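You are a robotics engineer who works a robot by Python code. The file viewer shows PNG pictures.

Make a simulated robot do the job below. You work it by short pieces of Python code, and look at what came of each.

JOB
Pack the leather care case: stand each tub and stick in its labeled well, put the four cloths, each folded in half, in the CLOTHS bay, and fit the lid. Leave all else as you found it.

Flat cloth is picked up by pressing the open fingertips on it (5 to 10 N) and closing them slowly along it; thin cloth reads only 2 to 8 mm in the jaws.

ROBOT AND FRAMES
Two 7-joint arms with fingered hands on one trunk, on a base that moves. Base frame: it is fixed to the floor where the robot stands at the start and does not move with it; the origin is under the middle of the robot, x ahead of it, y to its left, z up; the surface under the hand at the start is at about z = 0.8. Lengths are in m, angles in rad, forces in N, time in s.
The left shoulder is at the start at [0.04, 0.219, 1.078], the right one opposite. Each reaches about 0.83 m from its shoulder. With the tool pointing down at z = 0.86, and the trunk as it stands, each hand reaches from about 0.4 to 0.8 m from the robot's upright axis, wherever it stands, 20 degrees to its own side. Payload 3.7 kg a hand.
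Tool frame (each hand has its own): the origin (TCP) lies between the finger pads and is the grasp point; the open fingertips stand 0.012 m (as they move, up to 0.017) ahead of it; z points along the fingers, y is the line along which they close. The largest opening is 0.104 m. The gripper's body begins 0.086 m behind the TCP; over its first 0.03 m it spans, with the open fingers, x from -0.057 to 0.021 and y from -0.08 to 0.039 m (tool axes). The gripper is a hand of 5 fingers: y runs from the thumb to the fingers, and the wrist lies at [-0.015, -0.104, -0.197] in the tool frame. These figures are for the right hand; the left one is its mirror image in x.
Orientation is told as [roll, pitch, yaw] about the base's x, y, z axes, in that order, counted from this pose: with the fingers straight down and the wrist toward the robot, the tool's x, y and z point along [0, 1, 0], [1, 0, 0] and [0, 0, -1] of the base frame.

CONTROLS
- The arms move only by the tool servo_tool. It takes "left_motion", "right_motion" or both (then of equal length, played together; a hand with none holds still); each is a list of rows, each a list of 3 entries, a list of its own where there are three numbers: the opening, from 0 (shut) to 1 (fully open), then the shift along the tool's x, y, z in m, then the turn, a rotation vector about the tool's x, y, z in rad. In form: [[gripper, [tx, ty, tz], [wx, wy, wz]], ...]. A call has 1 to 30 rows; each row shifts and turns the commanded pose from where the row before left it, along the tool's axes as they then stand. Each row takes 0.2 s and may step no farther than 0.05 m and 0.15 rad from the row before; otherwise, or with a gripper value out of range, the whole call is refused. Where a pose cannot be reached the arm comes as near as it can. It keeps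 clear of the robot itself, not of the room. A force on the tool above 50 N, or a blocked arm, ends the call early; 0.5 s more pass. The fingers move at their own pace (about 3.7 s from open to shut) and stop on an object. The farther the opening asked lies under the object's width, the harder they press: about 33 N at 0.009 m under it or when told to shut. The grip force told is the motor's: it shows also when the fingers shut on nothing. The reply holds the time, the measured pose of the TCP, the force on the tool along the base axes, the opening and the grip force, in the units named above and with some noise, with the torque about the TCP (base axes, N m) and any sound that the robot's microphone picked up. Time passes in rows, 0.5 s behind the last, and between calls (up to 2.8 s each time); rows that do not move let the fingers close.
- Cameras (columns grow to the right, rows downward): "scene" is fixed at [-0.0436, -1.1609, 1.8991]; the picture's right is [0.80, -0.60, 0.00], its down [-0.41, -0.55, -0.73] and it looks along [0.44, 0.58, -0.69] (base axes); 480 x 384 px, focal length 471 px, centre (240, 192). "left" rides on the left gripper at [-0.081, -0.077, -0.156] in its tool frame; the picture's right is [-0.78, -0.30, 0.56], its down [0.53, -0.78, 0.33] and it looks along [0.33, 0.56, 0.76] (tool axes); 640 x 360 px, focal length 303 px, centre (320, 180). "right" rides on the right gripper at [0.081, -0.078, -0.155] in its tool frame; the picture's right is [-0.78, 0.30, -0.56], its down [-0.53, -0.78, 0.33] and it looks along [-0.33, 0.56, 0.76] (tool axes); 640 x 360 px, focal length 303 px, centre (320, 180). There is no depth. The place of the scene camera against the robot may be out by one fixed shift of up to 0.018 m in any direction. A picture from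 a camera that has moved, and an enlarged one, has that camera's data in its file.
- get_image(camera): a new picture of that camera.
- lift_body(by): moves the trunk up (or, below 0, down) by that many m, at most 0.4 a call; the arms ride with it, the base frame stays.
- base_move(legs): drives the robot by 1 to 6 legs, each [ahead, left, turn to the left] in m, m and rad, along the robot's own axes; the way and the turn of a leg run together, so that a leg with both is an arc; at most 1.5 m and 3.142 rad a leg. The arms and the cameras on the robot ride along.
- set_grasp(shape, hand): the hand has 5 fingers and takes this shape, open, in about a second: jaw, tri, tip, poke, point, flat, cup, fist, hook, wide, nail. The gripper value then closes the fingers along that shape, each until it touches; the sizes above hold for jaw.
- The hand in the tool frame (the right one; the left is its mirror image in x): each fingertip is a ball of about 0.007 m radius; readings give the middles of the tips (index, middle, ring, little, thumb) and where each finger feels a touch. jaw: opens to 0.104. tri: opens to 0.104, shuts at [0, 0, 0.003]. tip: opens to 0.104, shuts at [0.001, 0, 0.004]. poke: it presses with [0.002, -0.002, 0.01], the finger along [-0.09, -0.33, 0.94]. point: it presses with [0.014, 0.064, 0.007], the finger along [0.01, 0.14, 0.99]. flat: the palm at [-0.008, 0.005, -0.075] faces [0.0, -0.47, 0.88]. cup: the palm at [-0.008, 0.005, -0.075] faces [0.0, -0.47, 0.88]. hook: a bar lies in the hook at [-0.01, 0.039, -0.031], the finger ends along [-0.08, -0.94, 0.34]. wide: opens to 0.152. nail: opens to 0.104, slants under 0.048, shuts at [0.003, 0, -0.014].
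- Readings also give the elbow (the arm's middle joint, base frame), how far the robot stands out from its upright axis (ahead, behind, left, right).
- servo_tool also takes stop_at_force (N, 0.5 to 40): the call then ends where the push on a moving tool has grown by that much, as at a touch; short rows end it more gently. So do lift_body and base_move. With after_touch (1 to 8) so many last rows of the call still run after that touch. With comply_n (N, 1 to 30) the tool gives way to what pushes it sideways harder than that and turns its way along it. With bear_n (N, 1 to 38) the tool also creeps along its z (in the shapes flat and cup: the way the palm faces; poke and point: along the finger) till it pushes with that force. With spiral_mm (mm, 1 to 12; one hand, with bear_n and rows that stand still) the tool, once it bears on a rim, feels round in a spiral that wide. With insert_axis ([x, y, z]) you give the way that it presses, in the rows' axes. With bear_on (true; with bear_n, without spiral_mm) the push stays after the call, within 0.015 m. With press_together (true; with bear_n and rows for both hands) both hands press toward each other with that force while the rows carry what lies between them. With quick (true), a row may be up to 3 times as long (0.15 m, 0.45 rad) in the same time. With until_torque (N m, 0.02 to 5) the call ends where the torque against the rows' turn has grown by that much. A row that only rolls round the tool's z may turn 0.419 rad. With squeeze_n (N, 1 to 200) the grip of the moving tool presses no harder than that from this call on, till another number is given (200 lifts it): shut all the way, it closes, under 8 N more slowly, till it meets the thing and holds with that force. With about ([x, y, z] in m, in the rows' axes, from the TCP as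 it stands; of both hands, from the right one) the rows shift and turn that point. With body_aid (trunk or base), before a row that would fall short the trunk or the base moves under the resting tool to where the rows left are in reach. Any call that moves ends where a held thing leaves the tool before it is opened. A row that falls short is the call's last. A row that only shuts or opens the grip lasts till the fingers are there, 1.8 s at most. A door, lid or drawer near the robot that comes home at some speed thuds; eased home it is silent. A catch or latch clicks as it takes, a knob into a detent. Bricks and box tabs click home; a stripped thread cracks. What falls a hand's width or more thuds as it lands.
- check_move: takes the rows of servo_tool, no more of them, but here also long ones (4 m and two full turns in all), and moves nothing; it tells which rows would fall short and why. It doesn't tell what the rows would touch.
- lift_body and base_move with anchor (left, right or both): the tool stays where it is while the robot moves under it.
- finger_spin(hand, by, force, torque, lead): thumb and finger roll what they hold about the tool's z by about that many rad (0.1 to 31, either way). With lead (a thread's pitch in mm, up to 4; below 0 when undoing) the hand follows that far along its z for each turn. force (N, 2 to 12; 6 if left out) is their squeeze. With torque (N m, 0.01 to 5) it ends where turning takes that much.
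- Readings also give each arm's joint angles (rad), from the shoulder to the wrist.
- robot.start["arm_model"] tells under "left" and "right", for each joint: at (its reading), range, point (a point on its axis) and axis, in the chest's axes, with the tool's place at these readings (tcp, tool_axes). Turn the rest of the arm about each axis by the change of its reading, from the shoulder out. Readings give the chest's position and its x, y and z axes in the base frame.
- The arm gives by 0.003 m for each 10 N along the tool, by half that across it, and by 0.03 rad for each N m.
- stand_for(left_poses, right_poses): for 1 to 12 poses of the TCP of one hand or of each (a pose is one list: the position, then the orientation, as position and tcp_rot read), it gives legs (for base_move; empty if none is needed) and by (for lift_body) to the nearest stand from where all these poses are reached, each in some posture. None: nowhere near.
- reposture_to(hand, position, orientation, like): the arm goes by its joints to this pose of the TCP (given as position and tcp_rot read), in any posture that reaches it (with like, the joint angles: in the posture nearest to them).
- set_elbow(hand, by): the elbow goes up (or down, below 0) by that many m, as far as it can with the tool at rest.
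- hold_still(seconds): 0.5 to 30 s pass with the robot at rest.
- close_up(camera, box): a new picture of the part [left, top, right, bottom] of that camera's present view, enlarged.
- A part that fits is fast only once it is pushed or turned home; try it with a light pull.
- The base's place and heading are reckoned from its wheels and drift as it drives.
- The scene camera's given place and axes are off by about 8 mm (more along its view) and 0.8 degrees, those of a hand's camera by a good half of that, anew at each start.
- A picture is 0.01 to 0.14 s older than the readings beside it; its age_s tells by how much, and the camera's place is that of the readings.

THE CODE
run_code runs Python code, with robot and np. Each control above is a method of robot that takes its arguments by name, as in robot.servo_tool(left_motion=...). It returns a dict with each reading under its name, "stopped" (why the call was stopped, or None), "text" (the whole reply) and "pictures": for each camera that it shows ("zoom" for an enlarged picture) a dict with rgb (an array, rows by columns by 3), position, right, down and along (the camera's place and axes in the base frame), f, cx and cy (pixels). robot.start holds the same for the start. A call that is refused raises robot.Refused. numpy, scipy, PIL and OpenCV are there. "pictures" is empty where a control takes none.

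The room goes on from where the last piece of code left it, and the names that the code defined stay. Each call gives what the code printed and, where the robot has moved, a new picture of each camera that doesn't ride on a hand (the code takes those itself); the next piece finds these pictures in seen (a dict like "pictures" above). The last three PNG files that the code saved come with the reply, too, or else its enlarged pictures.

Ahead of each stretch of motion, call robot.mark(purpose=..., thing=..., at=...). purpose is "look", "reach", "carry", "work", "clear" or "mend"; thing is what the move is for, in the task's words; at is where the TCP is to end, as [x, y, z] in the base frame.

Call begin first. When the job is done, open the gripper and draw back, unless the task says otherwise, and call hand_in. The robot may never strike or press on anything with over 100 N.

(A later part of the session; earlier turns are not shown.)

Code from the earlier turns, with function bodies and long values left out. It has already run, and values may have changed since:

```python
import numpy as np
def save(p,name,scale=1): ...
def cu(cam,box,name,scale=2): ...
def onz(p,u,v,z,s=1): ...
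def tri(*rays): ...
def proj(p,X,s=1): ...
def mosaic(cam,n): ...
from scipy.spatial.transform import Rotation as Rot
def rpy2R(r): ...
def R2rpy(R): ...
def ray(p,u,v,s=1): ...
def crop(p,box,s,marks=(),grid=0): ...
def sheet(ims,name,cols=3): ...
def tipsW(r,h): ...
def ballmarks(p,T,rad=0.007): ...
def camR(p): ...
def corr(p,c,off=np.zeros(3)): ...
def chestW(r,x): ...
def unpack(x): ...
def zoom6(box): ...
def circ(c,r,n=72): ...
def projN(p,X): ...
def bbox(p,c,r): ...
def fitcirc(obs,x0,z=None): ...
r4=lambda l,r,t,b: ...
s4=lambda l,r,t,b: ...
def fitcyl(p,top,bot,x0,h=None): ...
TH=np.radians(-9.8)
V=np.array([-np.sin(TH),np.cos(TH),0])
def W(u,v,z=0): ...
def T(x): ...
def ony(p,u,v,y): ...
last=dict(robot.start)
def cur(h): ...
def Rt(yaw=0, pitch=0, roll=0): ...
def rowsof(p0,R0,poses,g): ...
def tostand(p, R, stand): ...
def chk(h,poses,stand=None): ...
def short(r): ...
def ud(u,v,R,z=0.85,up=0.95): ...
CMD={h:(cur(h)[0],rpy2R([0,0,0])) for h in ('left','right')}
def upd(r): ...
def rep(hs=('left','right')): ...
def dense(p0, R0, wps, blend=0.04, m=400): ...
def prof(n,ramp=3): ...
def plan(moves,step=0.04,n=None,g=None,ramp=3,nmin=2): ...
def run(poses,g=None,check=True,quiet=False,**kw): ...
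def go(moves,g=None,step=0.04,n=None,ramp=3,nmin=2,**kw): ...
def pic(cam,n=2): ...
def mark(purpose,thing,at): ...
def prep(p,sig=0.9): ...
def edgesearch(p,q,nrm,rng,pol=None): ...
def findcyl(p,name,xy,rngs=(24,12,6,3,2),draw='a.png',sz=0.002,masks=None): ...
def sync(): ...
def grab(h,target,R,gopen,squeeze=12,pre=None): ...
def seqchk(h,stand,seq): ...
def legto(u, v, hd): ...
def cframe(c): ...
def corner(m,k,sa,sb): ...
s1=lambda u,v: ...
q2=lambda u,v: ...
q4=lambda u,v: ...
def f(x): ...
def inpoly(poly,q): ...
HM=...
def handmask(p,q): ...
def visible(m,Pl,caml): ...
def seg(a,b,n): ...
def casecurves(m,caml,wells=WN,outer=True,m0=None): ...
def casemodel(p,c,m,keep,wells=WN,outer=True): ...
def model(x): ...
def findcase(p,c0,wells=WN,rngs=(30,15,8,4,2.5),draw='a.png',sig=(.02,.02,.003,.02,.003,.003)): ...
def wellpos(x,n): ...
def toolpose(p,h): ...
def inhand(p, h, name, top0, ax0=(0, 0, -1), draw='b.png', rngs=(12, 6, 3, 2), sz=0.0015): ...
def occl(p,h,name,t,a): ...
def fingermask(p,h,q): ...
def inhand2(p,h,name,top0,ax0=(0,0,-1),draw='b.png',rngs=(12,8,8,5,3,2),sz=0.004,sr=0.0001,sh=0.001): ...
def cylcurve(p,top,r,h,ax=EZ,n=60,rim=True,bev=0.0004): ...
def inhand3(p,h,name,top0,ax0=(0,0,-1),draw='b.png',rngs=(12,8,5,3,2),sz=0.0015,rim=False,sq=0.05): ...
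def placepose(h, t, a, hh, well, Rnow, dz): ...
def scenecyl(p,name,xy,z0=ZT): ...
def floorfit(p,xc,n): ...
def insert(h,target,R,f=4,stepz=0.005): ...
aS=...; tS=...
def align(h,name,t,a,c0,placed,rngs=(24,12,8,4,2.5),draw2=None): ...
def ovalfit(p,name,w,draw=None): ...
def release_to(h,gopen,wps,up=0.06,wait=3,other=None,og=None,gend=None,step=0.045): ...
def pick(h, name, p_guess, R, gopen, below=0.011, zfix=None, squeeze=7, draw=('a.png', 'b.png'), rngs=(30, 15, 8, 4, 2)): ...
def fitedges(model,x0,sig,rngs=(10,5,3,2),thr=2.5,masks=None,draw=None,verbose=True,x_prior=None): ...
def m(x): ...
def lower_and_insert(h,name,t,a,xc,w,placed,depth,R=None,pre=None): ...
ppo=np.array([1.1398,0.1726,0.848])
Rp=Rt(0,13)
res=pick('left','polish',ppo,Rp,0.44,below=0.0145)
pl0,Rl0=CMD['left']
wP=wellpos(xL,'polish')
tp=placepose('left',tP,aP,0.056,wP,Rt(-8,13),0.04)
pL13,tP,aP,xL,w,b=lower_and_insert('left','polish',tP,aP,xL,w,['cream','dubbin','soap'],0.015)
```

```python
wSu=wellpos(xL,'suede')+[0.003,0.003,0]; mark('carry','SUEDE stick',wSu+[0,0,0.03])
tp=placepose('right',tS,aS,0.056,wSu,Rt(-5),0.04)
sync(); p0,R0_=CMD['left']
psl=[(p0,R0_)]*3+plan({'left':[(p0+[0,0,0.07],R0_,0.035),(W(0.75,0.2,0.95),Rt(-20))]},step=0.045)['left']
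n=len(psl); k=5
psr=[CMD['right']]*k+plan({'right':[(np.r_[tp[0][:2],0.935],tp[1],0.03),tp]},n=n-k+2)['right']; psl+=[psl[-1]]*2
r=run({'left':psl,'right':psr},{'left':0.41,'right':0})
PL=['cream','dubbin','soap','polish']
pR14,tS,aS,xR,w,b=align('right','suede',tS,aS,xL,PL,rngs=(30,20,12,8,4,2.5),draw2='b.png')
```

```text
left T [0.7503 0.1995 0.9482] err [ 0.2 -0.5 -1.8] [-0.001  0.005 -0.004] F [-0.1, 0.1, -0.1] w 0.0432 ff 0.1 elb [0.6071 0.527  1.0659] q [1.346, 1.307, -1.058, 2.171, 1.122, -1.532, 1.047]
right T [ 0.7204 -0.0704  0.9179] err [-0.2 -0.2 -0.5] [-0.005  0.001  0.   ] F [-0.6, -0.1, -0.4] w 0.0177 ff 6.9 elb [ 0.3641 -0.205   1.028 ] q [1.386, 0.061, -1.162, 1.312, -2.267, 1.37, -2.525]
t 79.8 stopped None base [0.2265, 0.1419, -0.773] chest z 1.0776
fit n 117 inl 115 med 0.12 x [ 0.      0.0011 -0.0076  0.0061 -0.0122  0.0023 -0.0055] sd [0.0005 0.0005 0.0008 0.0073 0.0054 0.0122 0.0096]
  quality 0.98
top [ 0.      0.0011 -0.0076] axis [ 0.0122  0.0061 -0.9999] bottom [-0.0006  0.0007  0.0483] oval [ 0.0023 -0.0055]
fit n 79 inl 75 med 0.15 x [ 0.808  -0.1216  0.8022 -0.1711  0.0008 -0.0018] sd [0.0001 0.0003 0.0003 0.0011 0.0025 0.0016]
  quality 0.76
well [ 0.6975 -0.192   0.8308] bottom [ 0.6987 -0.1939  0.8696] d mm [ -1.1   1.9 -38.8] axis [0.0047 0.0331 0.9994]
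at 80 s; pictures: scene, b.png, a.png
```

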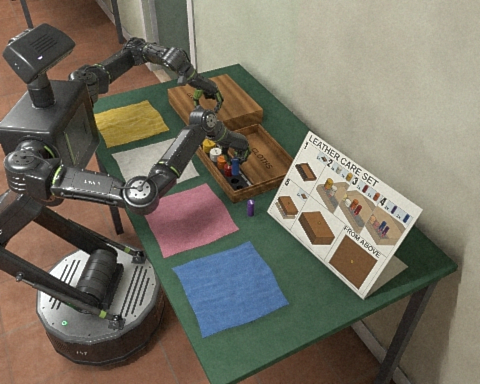

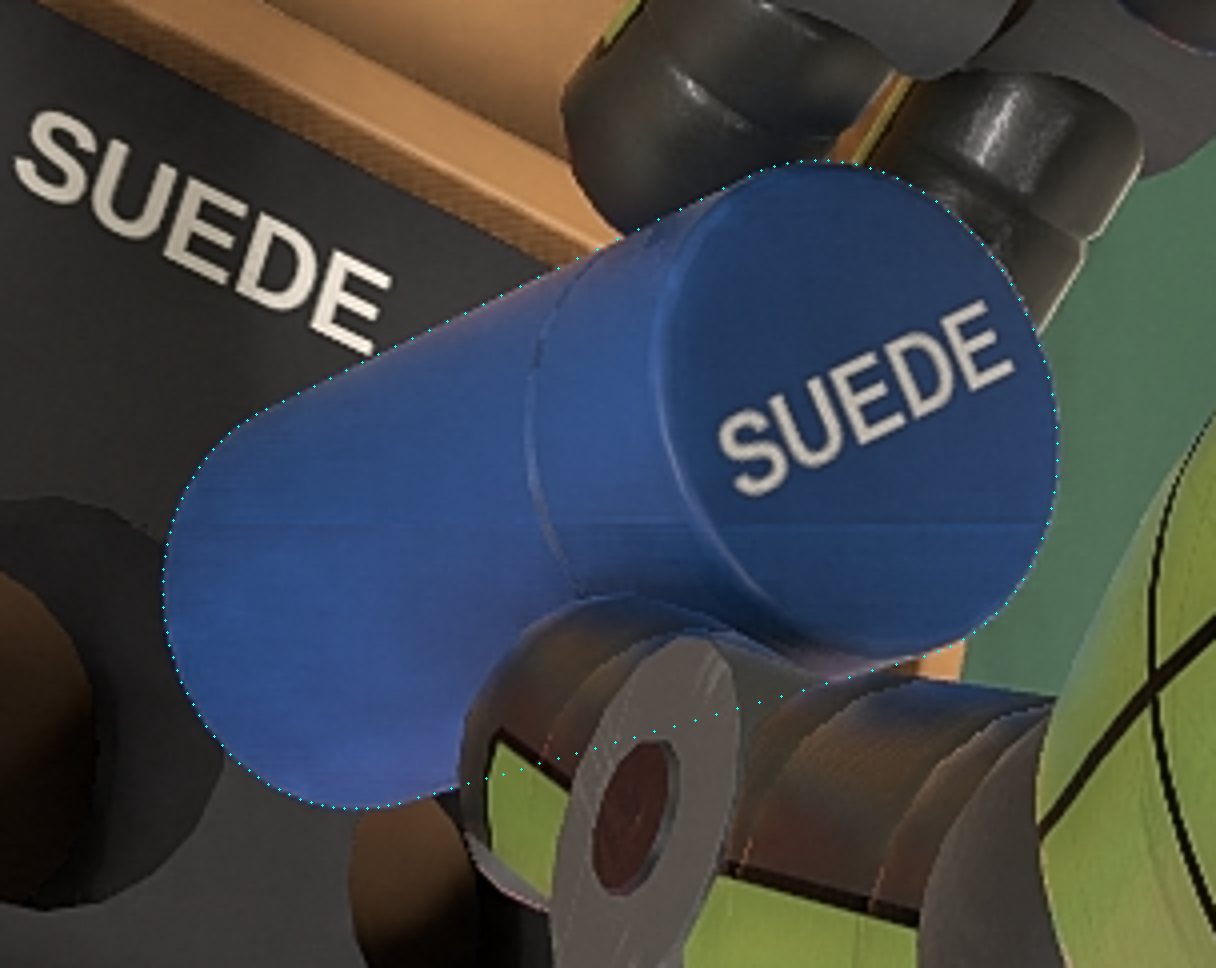

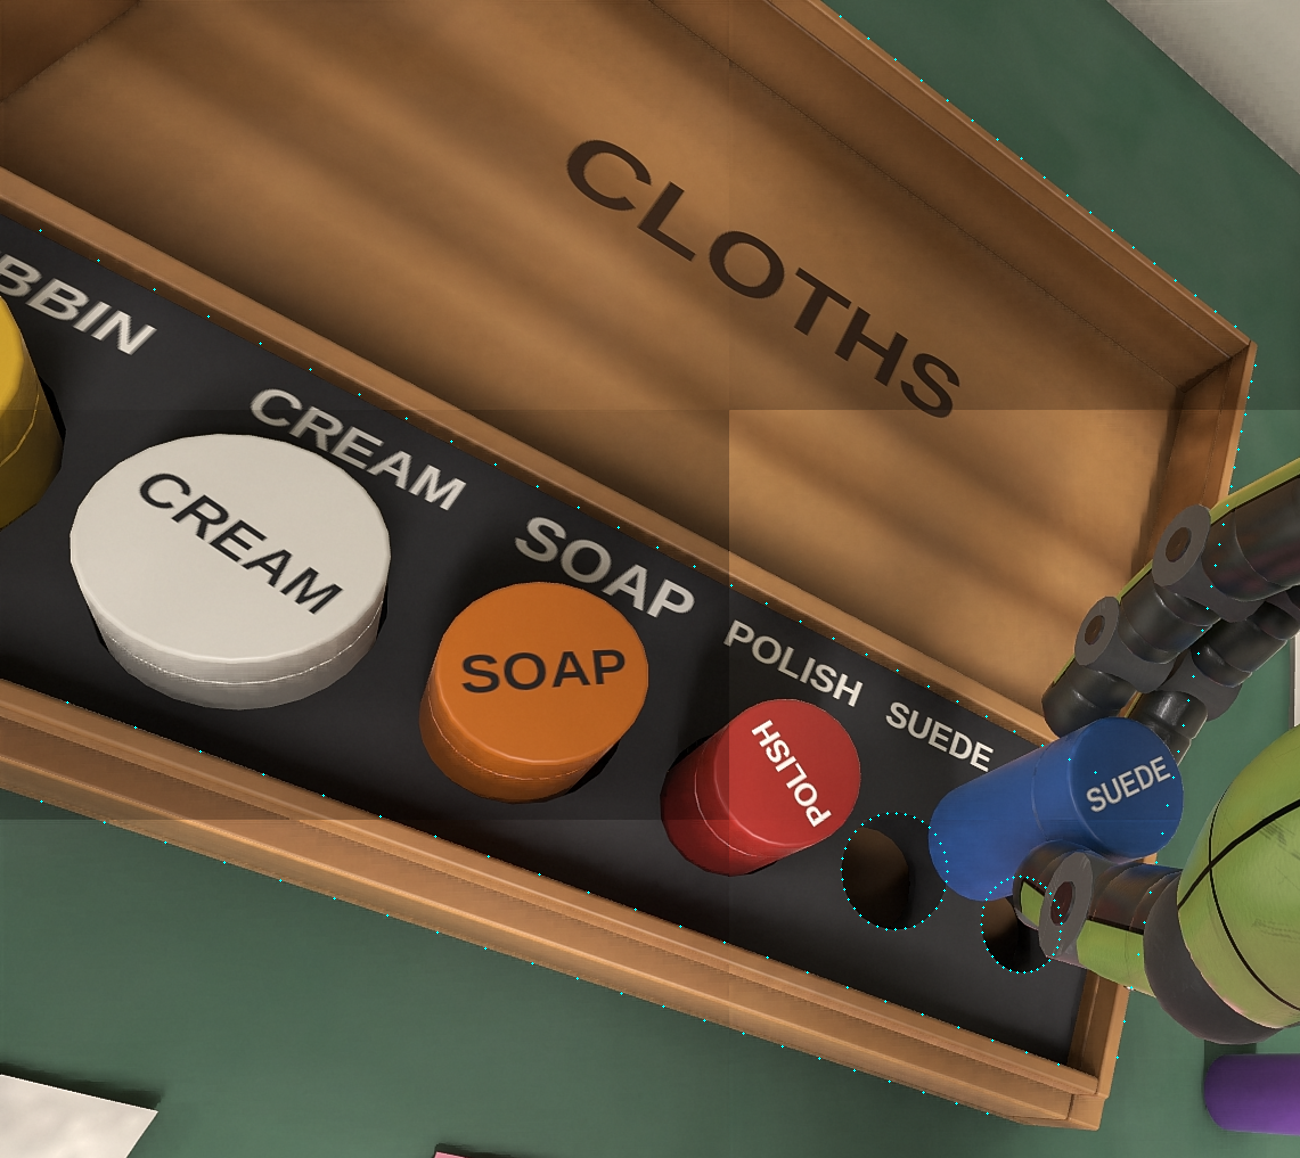

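```python
pR15,tS,aS,xR,w,b=lower_and_insert('right','suede',tS,aS,xR,w,PL,0.020)
save(pic('right',2),'b.png')
```

```text
right T [ 0.7187 -0.0705  0.8833] err [-0.3 -0.1  0.2] [0.002 0.001 0.   ] F [-0.4, 0.1, -0.4] w 0.0177 ff 6.8 elb [ 0.3568 -0.2092  1.007 ] q [1.323, 0.084, -1.185, 1.323, -2.281, 1.306, -2.512]
t 80.5 stopped None base [0.2265, 0.1419, -0.773] chest z 1.0776
fit n 121 inl 120 med 0.11 x [-0.0002  0.0013 -0.0077  0.0061 -0.0105  0.0016 -0.0001] sd [0.0005 0.0005 0.0008 0.0069 0.0053 0.0118 0.009 ]
  quality 1.0
top [-0.0002  0.0013 -0.0077] axis [ 0.0105  0.0061 -0.9999] bottom [-0.0008  0.001   0.0483] oval [ 0.0016 -0.0001]
fit n 79 inl 67 med 0.16 x [ 0.8084 -0.1223  0.8004 -0.1714 -0.0004 -0.0009] sd [0.0001 0.0003 0.0003 0.001  0.0021 0.0018]
  quality 0.89
well [ 0.6979 -0.1927  0.8292] bottom [ 0.6974 -0.1922  0.835 ] d mm [ 0.5 -0.5 -5.8] axis [ 0.0002 -0.0037  1.    ]
right T [ 0.72   -0.0705  0.8599] err [0.8 0.3 2.4] [ 0.001 -0.004  0.   ] F [-1.0, 0.7, 3.3] w 0.018 ff 6.7 elb [ 0.3536 -0.2078  0.9961] q [1.286, 0.089, -1.211, 1.314, -2.306, 1.258, -2.506]
t 82.2 stopped None base [0.2265, 0.1419, -0.773] chest z 1.0777
depth mm 17.624147201382947
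at 82 s; pictures: scene, a.png, b.png
```

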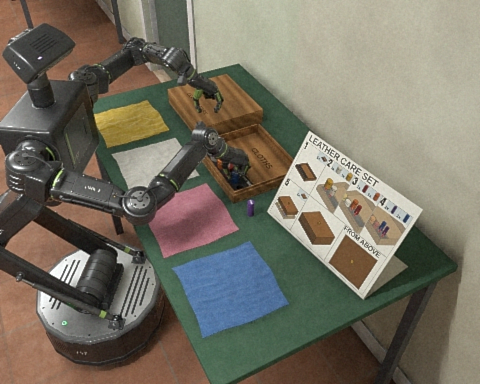

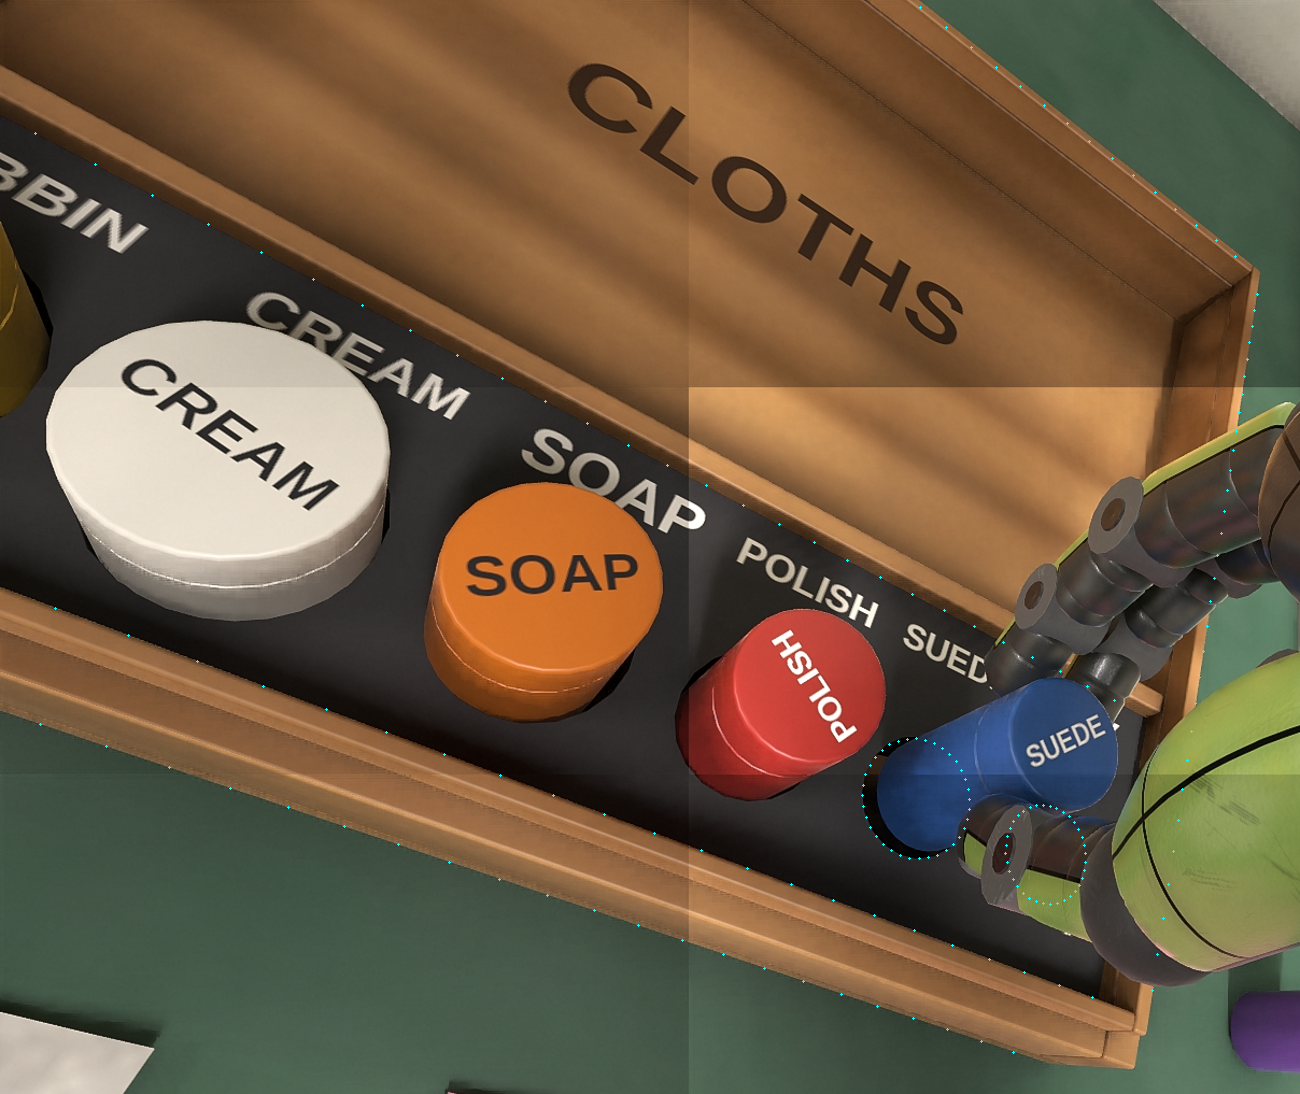

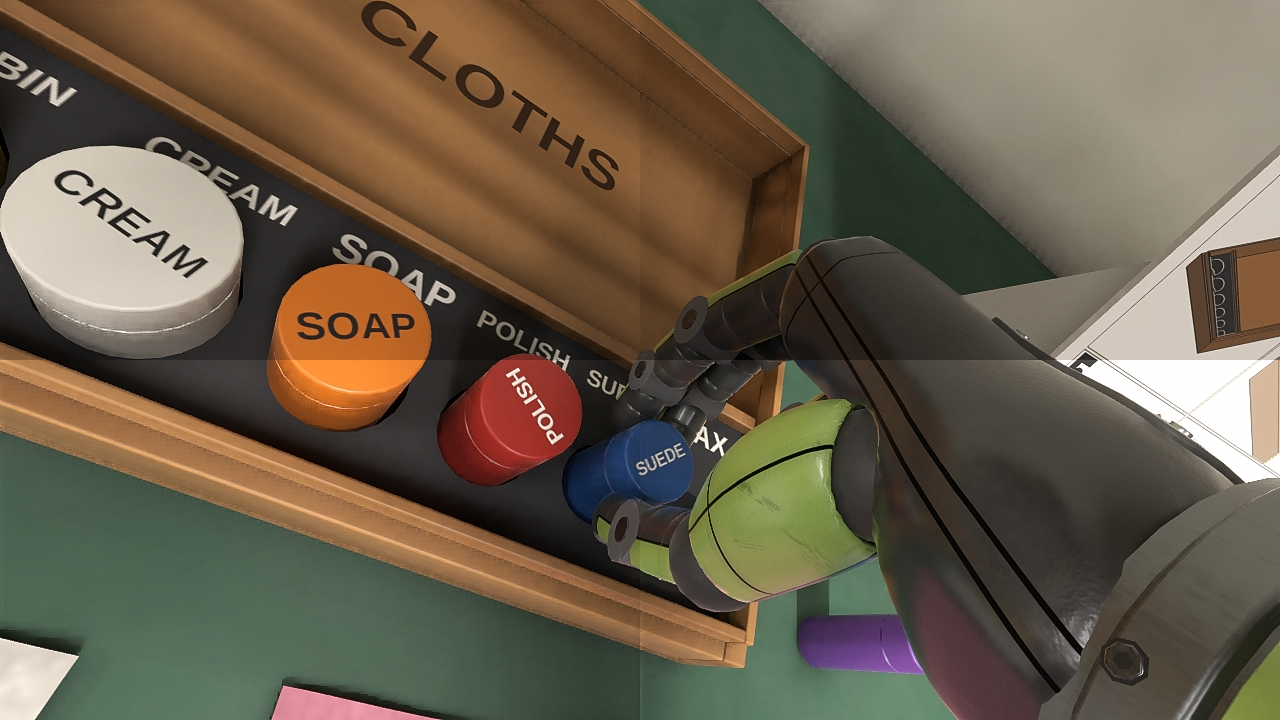

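```python
pw=np.array([0.6562,-0.3288,0.85]); Rw=Rt(-10)
mark('reach','WAX stick',pw)
r=release_to('right',0.37,[(pw+[0,0,0.055],Rw)],up=0.055,step=0.035)
res=pick('right','wax',pw,Rw,0.37,below=0.011)
if res: tW,aW=res
```

```text
right T [ 0.7027 -0.2127  0.9032] err [-0.  -0.4 -1.8] [ 0.002  0.005 -0.003] F [-0.5, 0.1, -0.1] w 0.0384 ff 0.0 elb [ 0.3176 -0.2576  1.021 ] q [1.36, 0.279, -1.1, 1.222, -2.171, 1.283, -2.728]
t 85.5 stopped None base [0.2265, 0.1419, -0.773] chest z 1.0767
fit n 97 inl 96 med 0.15 x [ 0.6599 -0.3298  0.8013] sd [0.0002 0.0005 0.0009]
  quality 0.9
grasp at [ 0.6598 -0.3296  0.8501] [ 0.7063 -0.2125  0.8501]
right T [ 0.7063 -0.2124  0.8496] err [ 0.   0.1 -0.5] [-0.005 -0.     0.008] F [0.1, 0.3, -0.2] w 0.0384 ff 0.0 elb [ 0.3126 -0.2534  0.9961] q [1.279, 0.279, -1.145, 1.204, -2.217, 1.176, -2.728]
t 86.7 stopped None base [0.2265, 0.1419, -0.773] chest z 1.0767
fit n 99 inl 92 med 0.22 x [ 0.6599 -0.3297  0.8017] sd [0.0002 0.0004 0.0006]
  quality 0.89
off [ 0.0001 -0.0002]
right T [ 0.7061 -0.2124  0.8501] err [-0.2  0.   0.5] [ 0.001 -0.    -0.002] F [-0.3, 0.1, 0.7] w 0.0133 ff 4.8 elb [ 0.3129 -0.2544  0.9959] q [1.279, 0.281, -1.145, 1.206, -2.217, 1.176, -2.728]
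t 88.6 stopped None base [0.2265, 0.1419, -0.773] chest z 1.0767
[[0.0098, 0.0129, 0.0039], [-0.0091, 0.0137, 0.0041], [-0.0247, -0.0071, -0.061], [-0.0359, -0.0082, -0.0665], [0.0, -0.0173, 0.0022]] [[0.0072, 0.009, 0.0037], [-0.0049, 0.0081, 0.0042], None, None, [0.0, -0.0103, 0.0031]]
fit n 128 inl 126 med 0.17 x [-0.0006  0.0023 -0.0075  0.024  -0.0054 -0.0049 -0.007 ] sd [0.0006 0.0006 0.0009 0.0058 0.0053 0.0119 0.0103]
  quality 0.99
top [-0.0006  0.0023 -0.0075] axis [ 0.0014  0.026  -0.9997] bottom [-0.0007  0.0009  0.0485] oval [-0.0049 -0.007 ]
at 89 s; pictures: scene, a.png, b.png
```

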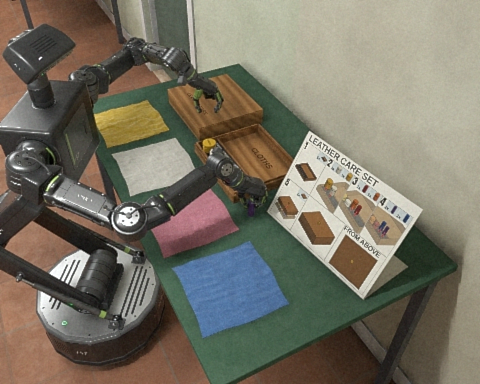

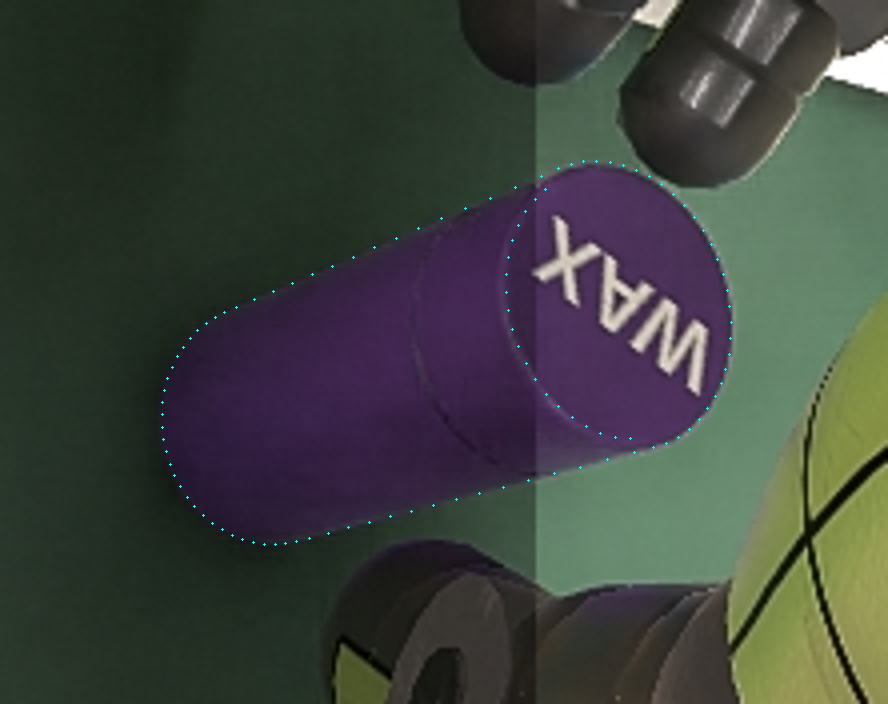

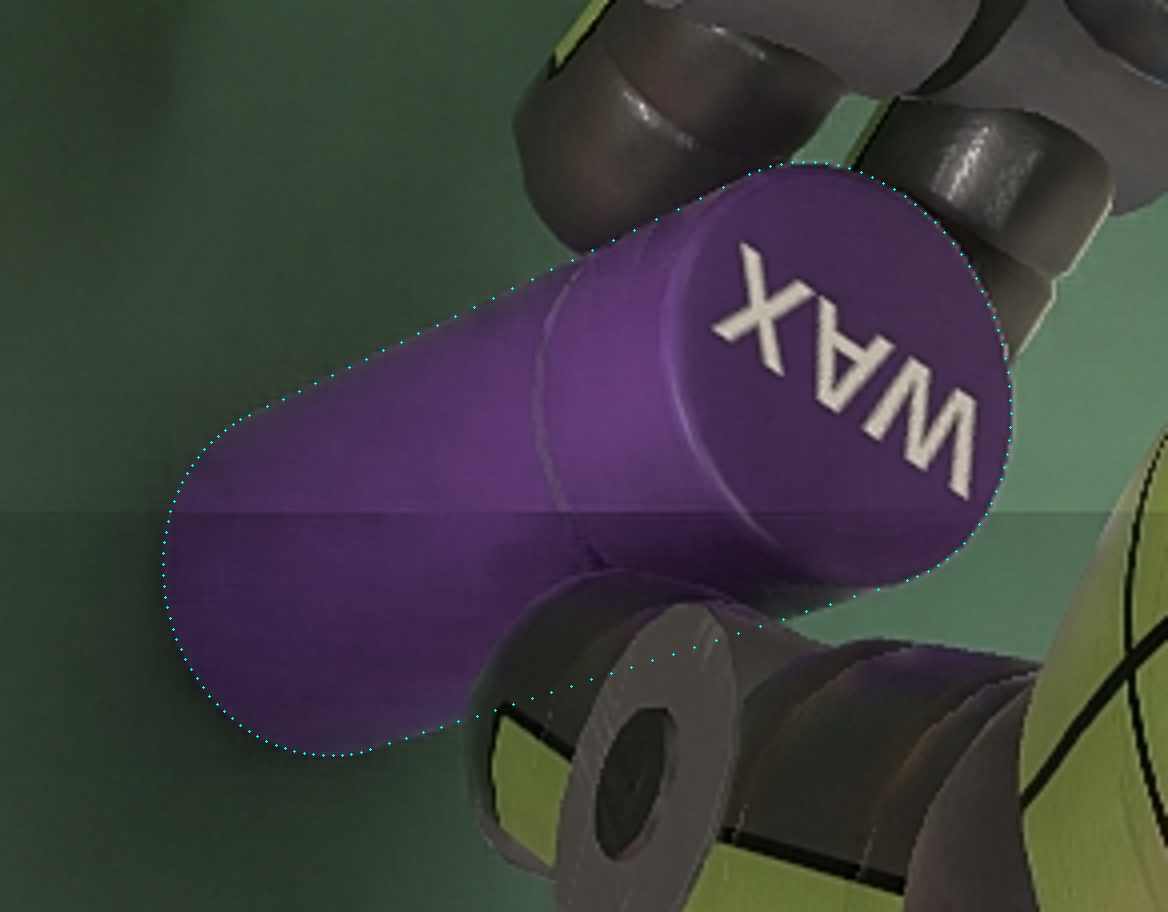

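```python
HM2=np.array([(610,400),(630,330),(700,262),(800,228),(885,228),(1000,308),(1190,410),(1290,470),(1290,730),(900,730),(870,600),(730,650),(670,620),(670,520),(700,460),(700,435)],float)
def handmask(p,q):
    m=np.zeros(len(q),bool)
    if p.get('cam','scene')!='scene':
        s=1280/p['rgb'].shape[1]; qq=q*s
        if p['cam']=='left': qq=np.c_[1295-qq[:,0],qq[:,1]-8]
        m=inpoly(HM2,qq)|fingermask(p,p['cam'],q) if 'state' in p else inpoly(HM,qq)
    for poly in p.get('occ',[]): m|=inpoly(poly,q)
    return m
sync(); pr0,Rr0=CMD['right']; PL=['cream','dubbin','soap','polish','suede']
wW=wellpos(xR,'wax'); mark('carry','WAX stick',wW+[0,0,0.03])
tp=placepose('right',tW,aW,0.056,wW,Rt(-5),0.028)
r=go({'right':[(pr0+[0,0,0.075],Rr0,0.03),(np.r_[tp[0][:2],0.925],tp[1],0.02),tp]},step=0.03)
pR16,tW,aW,xR,w,b=align('right','wax',tW,aW,xR,PL,rngs=(20,12,8,4,2.5),draw2='b.png')
```

```text
right T [ 0.7186 -0.1085  0.9057] err [ 0.2 -0.3  0.1] [ 0.    -0.002 -0.007] F [-0.7, 0.8, -0.1] w 0.0129 ff 6.4 elb [ 0.3466 -0.2265  1.02  ] q [1.361, 0.147, -1.161, 1.316, -2.236, 1.297, -2.574]
t 90.8 stopped None base [0.2265, 0.1419, -0.773] chest z 1.0771
fit n 124 inl 120 med 0.1 x [ 0.0001  0.0024 -0.0074  0.0204 -0.015  -0.0042 -0.0096] sd [0.0005 0.0005 0.0008 0.0053 0.0048 0.0114 0.0097]
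  quality 1.0
top [ 0.0001  0.0024 -0.0074] axis [ 0.015   0.0204 -0.9997] bottom [-0.0008  0.0013  0.0486] oval [-0.0042 -0.0096]
fit n 100 inl 83 med 0.18 x [ 0.8082 -0.1217  0.8019 -0.1707 -0.001  -0.0023] sd [0.0001 0.0002 0.0004 0.001  0.0026 0.0016]
  quality 0.78
well [ 0.6913 -0.2296  0.8306] bottom [ 0.6921 -0.2305  0.8572] d mm [ -0.8   1.  -26.6] axis [-0.0039  0.0145  0.9999]
at 91 s; pictures: scene, b.png, a.png
```

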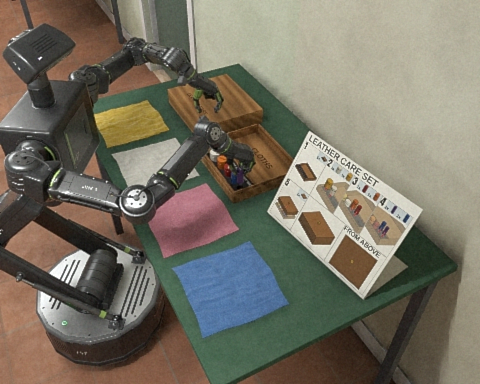

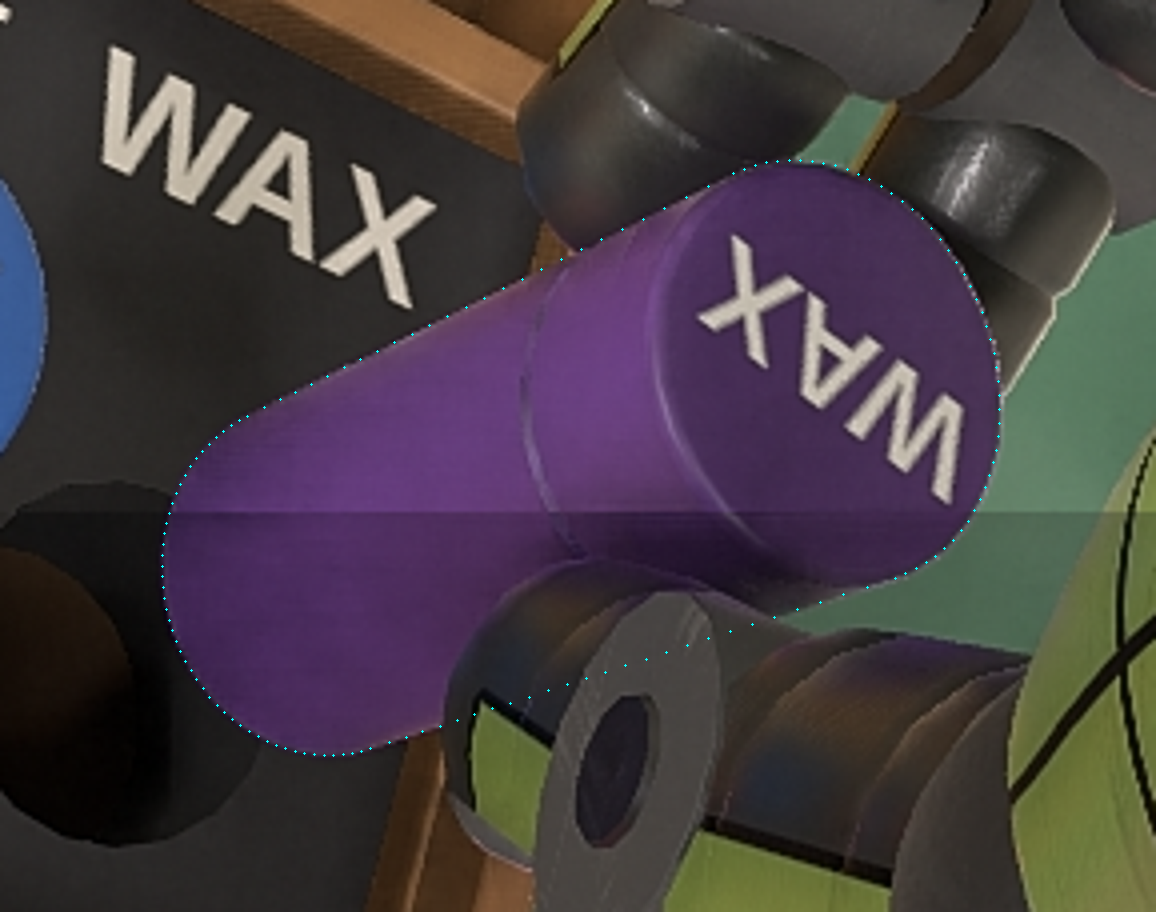

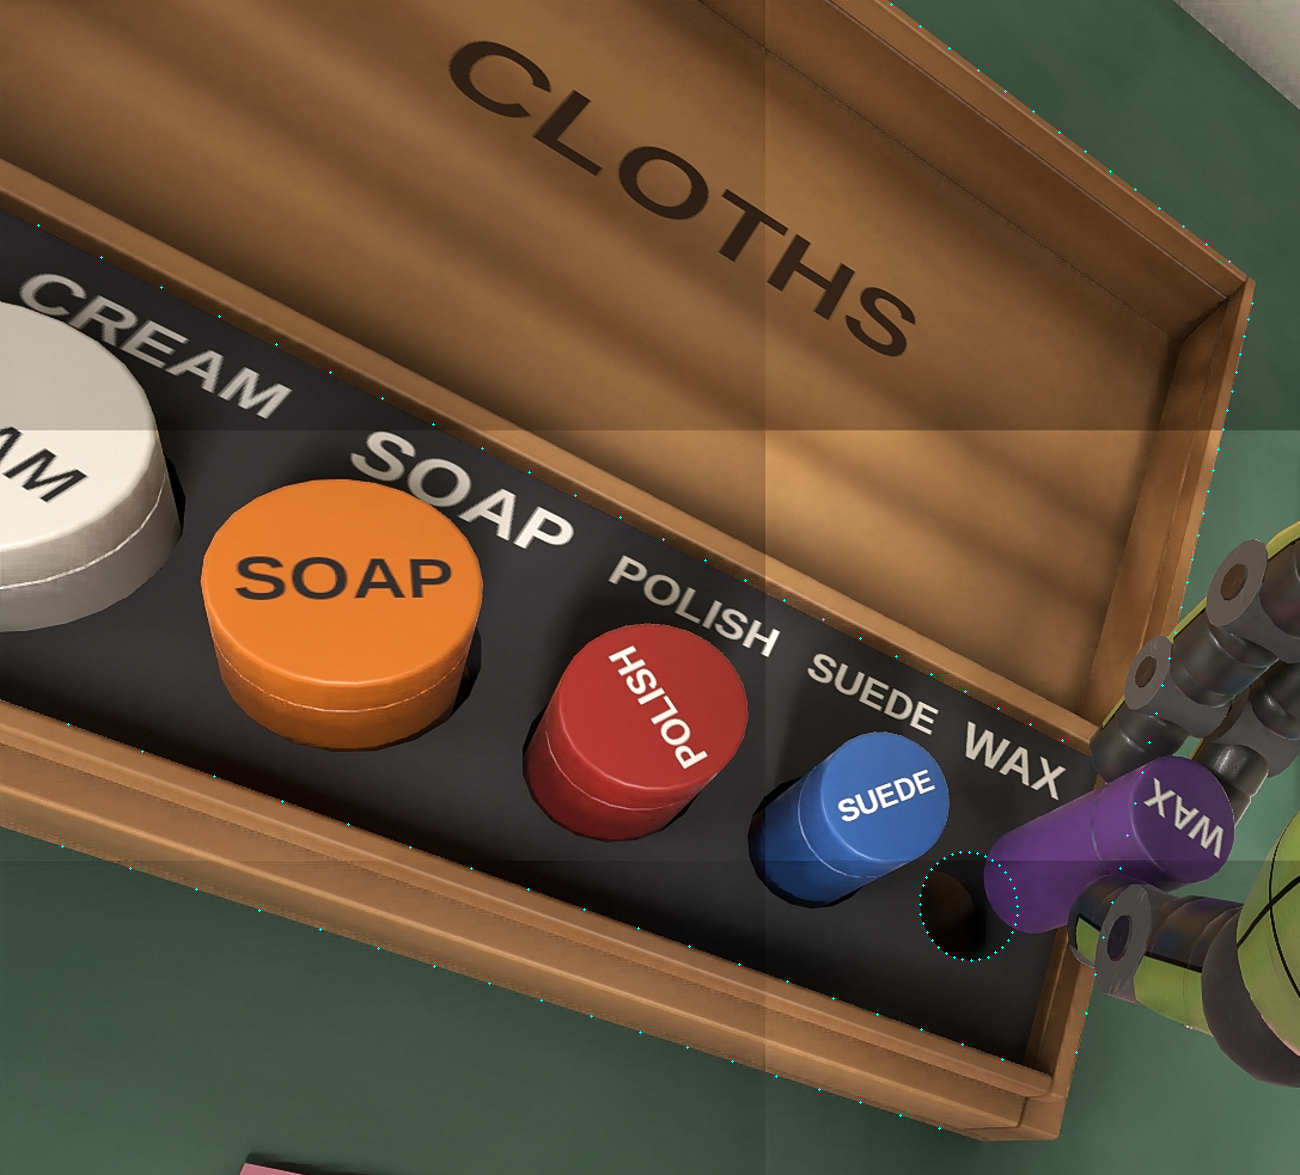

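```python
pR17,tW,aW,xR,w,b=lower_and_insert('right','wax',tW,aW,xR,w,PL,0.018)
save(pic('right',2),'b.png')
```

```text
right T [ 0.718  -0.1082  0.8828] err [-0.   0.1 -0.3] [-0.001 -0.     0.008] F [0.0, 0.2, -0.5] w 0.0129 ff 6.7 elb [ 0.3433 -0.2245  1.004 ] q [1.307, 0.148, -1.154, 1.314, -2.262, 1.269, -2.592]
t 91.7 stopped None base [0.2265, 0.1419, -0.773] chest z 1.0783
fit n 127 inl 122 med 0.1 x [ 0.0002  0.0024 -0.0073  0.0229 -0.0128 -0.0041 -0.011 ] sd [0.0005 0.0005 0.0008 0.0054 0.0047 0.0115 0.0094]
  quality 1.0
top [ 0.0002  0.0024 -0.0073] axis [ 0.0128  0.0229 -0.9997] bottom [-0.0006  0.0011  0.0486] oval [-0.0041 -0.011 ]
fit n 86 inl 86 med 0.13 x [ 0.8084 -0.1221  0.8004 -0.1709  0.0014 -0.0004] sd [0.0001 0.0002 0.0002 0.001  0.0021 0.0014]
  quality 0.87
well [ 0.6915 -0.23    0.829 ] bottom [ 0.6911 -0.2292  0.8342] d mm [ 0.3 -0.8 -5.2] axis [ 0.0016 -0.0017  1.    ]
right T [ 0.7187 -0.1099  0.8599] err [ 0.1 -1.   0.3] [0. 0. 0.] F [-0.1, 0.1, -0.2] w 0.0133 ff 7.1 elb [ 0.3401 -0.2243  0.9941] q [1.274, 0.154, -1.176, 1.306, -2.285, 1.225, -2.59]
t 93.2 stopped None base [0.2265, 0.1419, -0.773] chest z 1.0782
depth mm 17.713851963626958
at 93 s; pictures: scene, a.png, b.png
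```

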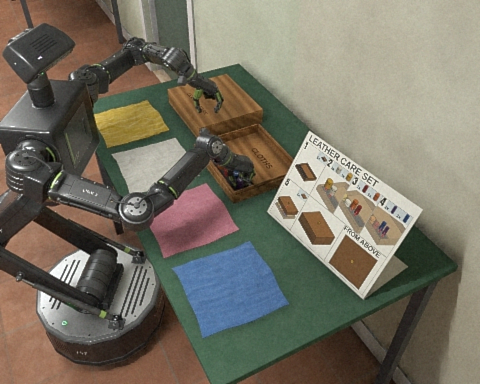

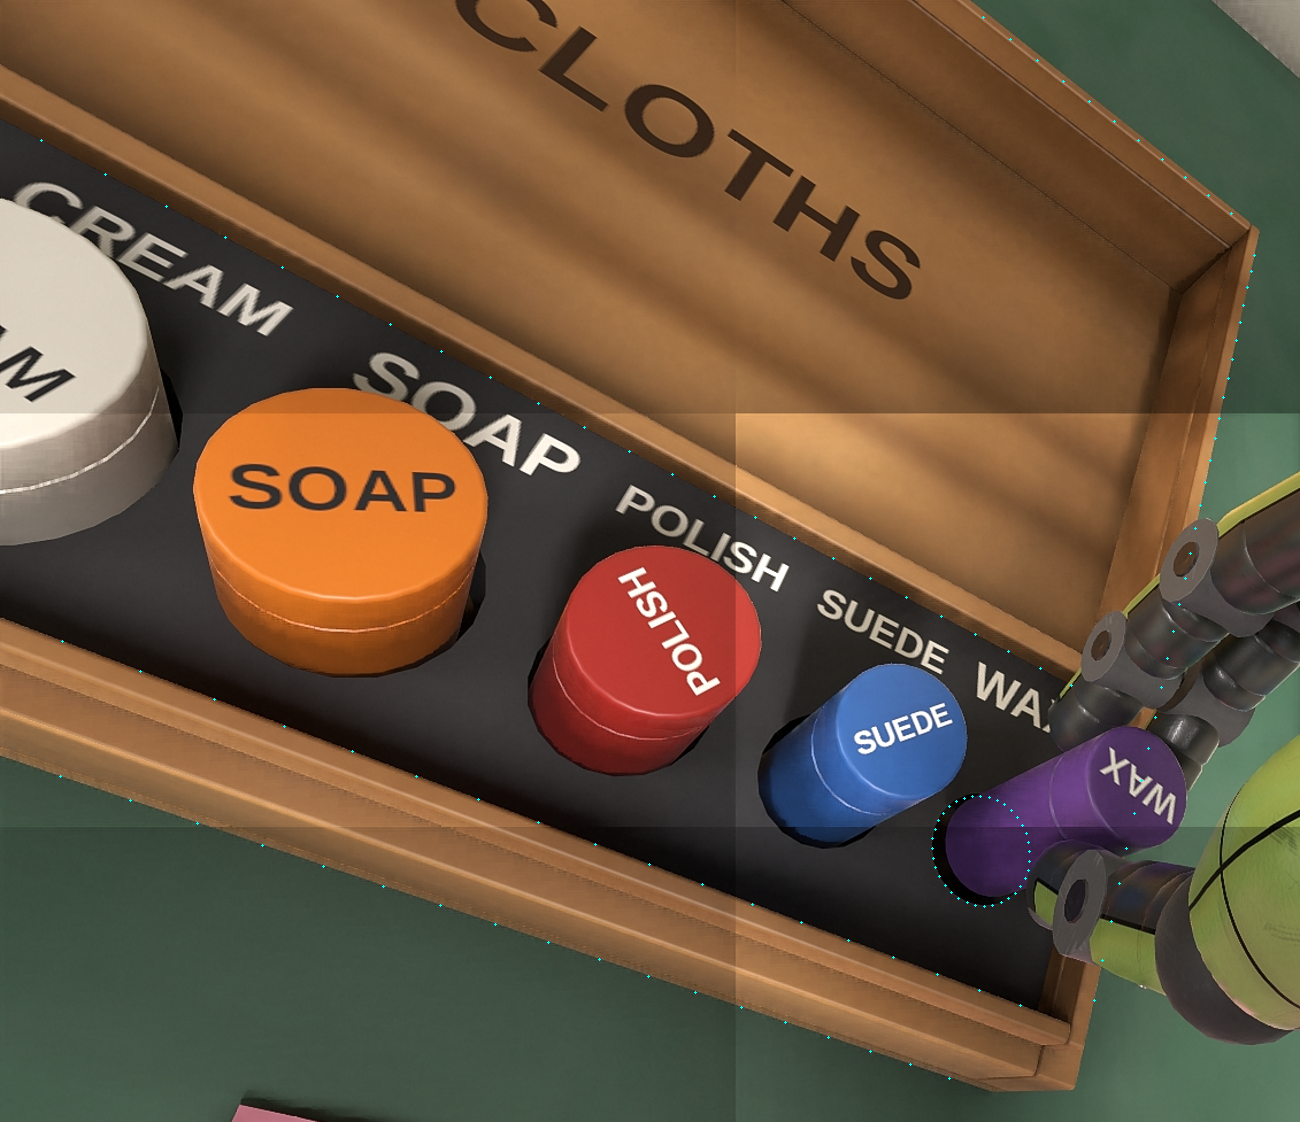

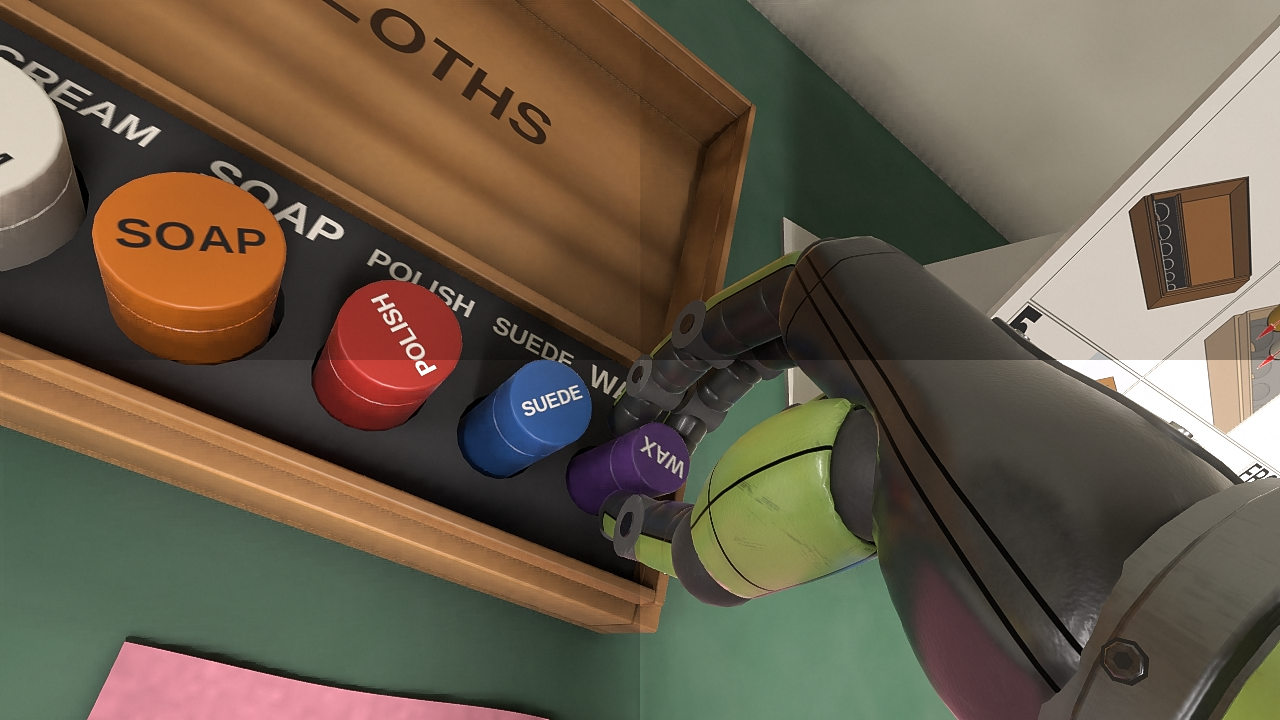

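```python
def pair(u,v,z,d=0.1,roll=8,pitch=0,yaw=0):
    c=W(u,v,z); e=Rot.from_euler('z',np.radians(yaw)).as_matrix()@V
    return {'left':(c+e*d,Rt(yaw,pitch,-roll)),'right':(c-e*d,Rt(yaw,pitch,roll))}
print(T(pair(.5,0,.9)['right'][1][:,2]),T(pair(.5,0,.9)['left'][1][:,2]))
def chk2(seq,stand=None):
    a={}
    for h in ('left','right'):
        ps=[s[h] for s in seq]
        if stand is not None: ps=[tostand(p,R,stand) for p,R in ps]
        a[h+'_motion']=rowsof(*cur(h),ps,0.4)
    t=robot.check_move(**a)['text']
    return 'ok' if t.startswith('every row') else ' | '.join(l[:170] for l in t.split('\n') if 'fingertips' not in l)
for d,roll in [(0.105,0),(0.1,0),(0.1,4),(0.1,8),(0.09,8),(0.09,12),(0.08,12),(0.08,16)]:
    print(d,roll,chk2([pair(.55,0,.93,0.15,roll),pair(.513,0,.9,d,roll),pair(.513,0,.815,d,roll)],(0.05,0,0,0)))
for u0 in (0.08,0.11,0.14):
  for lift in (0,0.06):
    st_=(u0,0.017,0,lift); print('== u0',u0,'lift',lift)
    print(' white',chk2([pair(.55,0.1,.93,0.15),pair(.513,0.17,.9),pair(.513,0.17,.815),pair(.513,0.17,.98)],st_))
    print(' pink',chk2([pair(.55,-0.05,.93,0.15),pair(.513,-.128,.9),pair(.513,-.128,.815),pair(.513,-.128,.98)],st_))
    print(' lay',chk2([pair(.6,0.017,.99,0.12),pair(.8,0.017,.99,pitch=15),pair(.94,0.017,.97,pitch=20),pair(.94,0.017,.91,pitch=20),pair(.81,0.017,.84,pitch=25)],st_))
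```

```text
[ 0.      0.1392 -0.9903] [-0.     -0.1392 -0.9903]
0.105 0 ok
0.1 0 ok
0.1 4 ok
0.1 8 ok
0.09 8 ok
0.09 12 ok
0.08 12 ok
0.08 16 ok
== u0 0.08 lift 0
 white ok
 pink ok
 lay left hand would fall short: row 3, 4, 5 (row 3: the arm is stretched; short by 0.056 m and 0.035 rad; another posture of the arm reaches the last pose; with body_aid the  | right hand would fall short: row 3, 4, 5 (row 3: the arm is stretched; short by 0.056 m and 0.035 rad; another posture of the arm reaches the last pose; with body_aid the
== u0 0.08 lift 0.06
 white ok
 pink ok
 lay left hand would fall short: row 3, 4, 5 (row 3: the arm is stretched; short by 0.055 m and 0.035 rad; another posture of the arm reaches the last pose; with body_aid the  | right hand would fall short: row 3, 4, 5 (row 3: the arm is stretched; short by 0.054 m and 0.035 rad; another posture of the arm reaches the last pose; with body_aid the
== u0 0.11 lift 0
 white ok
 pink ok
 lay left hand would fall short: row 3, 4 (row 3: the arm is stretched; short by 0.022 m and 0.017 rad; another posture of the arm reaches the last pose; with body_aid the rob | right hand would fall short: row 3, 4 (row 3: the arm is stretched; short by 0.022 m and 0.017 rad; another posture of the arm reaches the last pose; with body_aid the ro
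== u0 0.11 lift 0.06
 white ok
 pink ok
 lay left hand would fall short: row 3, 4 (row 3: the arm is stretched; short by 0.021 m and 0.017 rad; another posture of the arm reaches the last pose; with body_aid the rob | right hand would fall short: row 3, 4, 5 (row 3: the arm is stretched; short by 0.021 m and 0.017 rad; another posture of the arm reaches the last pose; with body_aid the
== u0 0.14 lift 0
 white ok
 pink ok
 lay ok
== u0 0.14 lift 0.06
 white ok
 pink ok
 lay right hand would fall short: row 5 (row 5: joint 5 at its end (1 is at the shoulder); short by 0.02 m and 0.017 rad; another posture of the arm reaches the last pose; wit
at 93 s; pictures: scene
```

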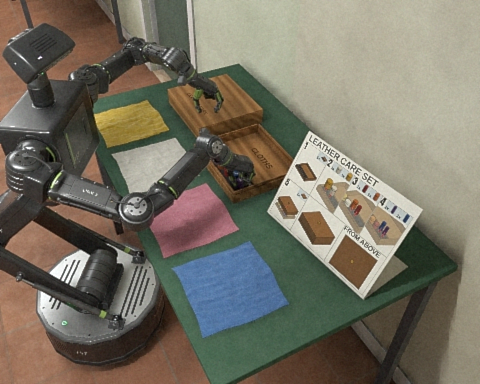

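```python
SY=(0.135,0.34,0,0); SC=(0.15,0.017,0,0)
print('lay',chk2([pair(.6,0.017,.99,0.12),pair(.8,0.017,.99,pitch=15),pair(.95,0.017,.97,pitch=20),pair(.95,0.017,.91,pitch=20),pair(.81,0.017,.84,pitch=25)],SC))
CL={'yellow':[(0.4808,0.5191),(0.4429,0.2755),(0.6917,0.2301),(0.7285,0.4766)],'white':[(0.4379,0.2297),(0.3861,-0.0166),(0.6308,-0.0709),(0.6829,0.1727)],
    'pink':[(0.3814,-0.0689),(0.3406,-0.3129),(0.5858,-0.3601),(0.6266,-0.1161)],'blue':[(0.3373,-0.3604),(0.2826,-0.6015),(0.526,-0.6602),(0.5818,-0.4171)]}
def clothpose(c):
    c=np.array([T([*a,0])[:2] for a in c]); mid=c.mean(0); e=(c[0]+c[3]-c[1]-c[2])/2; return mid[0],mid[1],np.degrees(np.arctan2(-e[0],e[1])),np.linalg.norm(e),np.linalg.norm(c[3]+c[2]-c[0]-c[1])/2
for n in CL: print(n,np.round(clothpose(CL[n]),4))
u,v,yw,_,_=clothpose(CL['yellow'])
print('yellow',chk2([pair(u,v,.92,yaw=yw),pair(u,v,.815,yaw=yw),pair(u,v,.98,yaw=yw)],SY))
tg={h:tostand(*pair(u,v,0.915,yaw=yw)[h],SY) for h in ('left','right')}
mark('reach','yellow cloth',W(u,v,0.815))
r=release_to('right',0.4,[tg['right']],up=0.06,other=[tg['left']],og=0.4,step=0.04)
r=upd(robot.base_move(legs=[legto(*SY[:3])])); sync(); rep(); print(T([*last['robot x, y, heading'][:2],0]),np.degrees(last['robot x, y, heading'][2]-TH))
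pL=pic('left',2); pR=pic('right',2); save(pL,'a.png'); save(pR,'b.png'); z=cu('scene',[60,50,300,242],'c.png',2.5)
```

```text
lay ok
yellow [0.5135 0.4696 1.1338 0.2479 0.2521]
white [ 0.5132  0.1685 -2.1741  0.2504  0.2511]
pink [ 0.5131 -0.1291  0.3072  0.2474  0.2497]
blue [ 0.5124 -0.4288 -3.0554  0.2483  0.2507]
yellow ok
right T [ 0.5292 -0.0112  0.9158] err [0.  1.5 0.8] [ 0.     0.003 -0.001] F [0.4, 0.6, -0.8] w 0.0405 ff 0.1 elb [ 0.3206 -0.2583  1.0429] q [1.442, 0.283, -1.339, 2.192, -2.238, 1.827, -1.388]
left T [0.639  0.1542 0.9149] err [-0.5 -0.1 -0.1] [ 0.    -0.     0.006] F [0.1, 0.0, 0.1] w 0.0418 ff 0.1 elb [0.601  0.5341 1.061 ] q [1.285, 1.333, -1.117, 2.478, 1.121, -1.36, 1.223]
t 96.4 stopped None base [0.2265, 0.1419, -0.773] chest z 1.078
left T [0.5155 0.5688 0.9146] err [0. 0. 0.] [0. 0. 0.] F [0.0, 0.4, -0.2] w 0.0418 ff 0.1 elb [0.2713 0.8617 1.061 ] q [1.285, 1.335, -1.117, 2.477, 1.121, -1.36, 1.223]
right T [0.5175 0.3697 0.9157] err [0. 0. 0.] [0. 0. 0.] F [-0.4, 0.1, -0.1] w 0.0405 ff 0.1 elb [0.4822 0.0468 1.042 ] q [1.438, 0.284, -1.337, 2.192, -2.238, 1.824, -1.388]
t 98.8 stopped None base [0.1936, 0.3105, -0.18] chest z 1.0777
[0.1379 0.3389 0.    ] -0.5132403123548166
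at 99 s; pictures: scene, a.png, b.png, c.png
```

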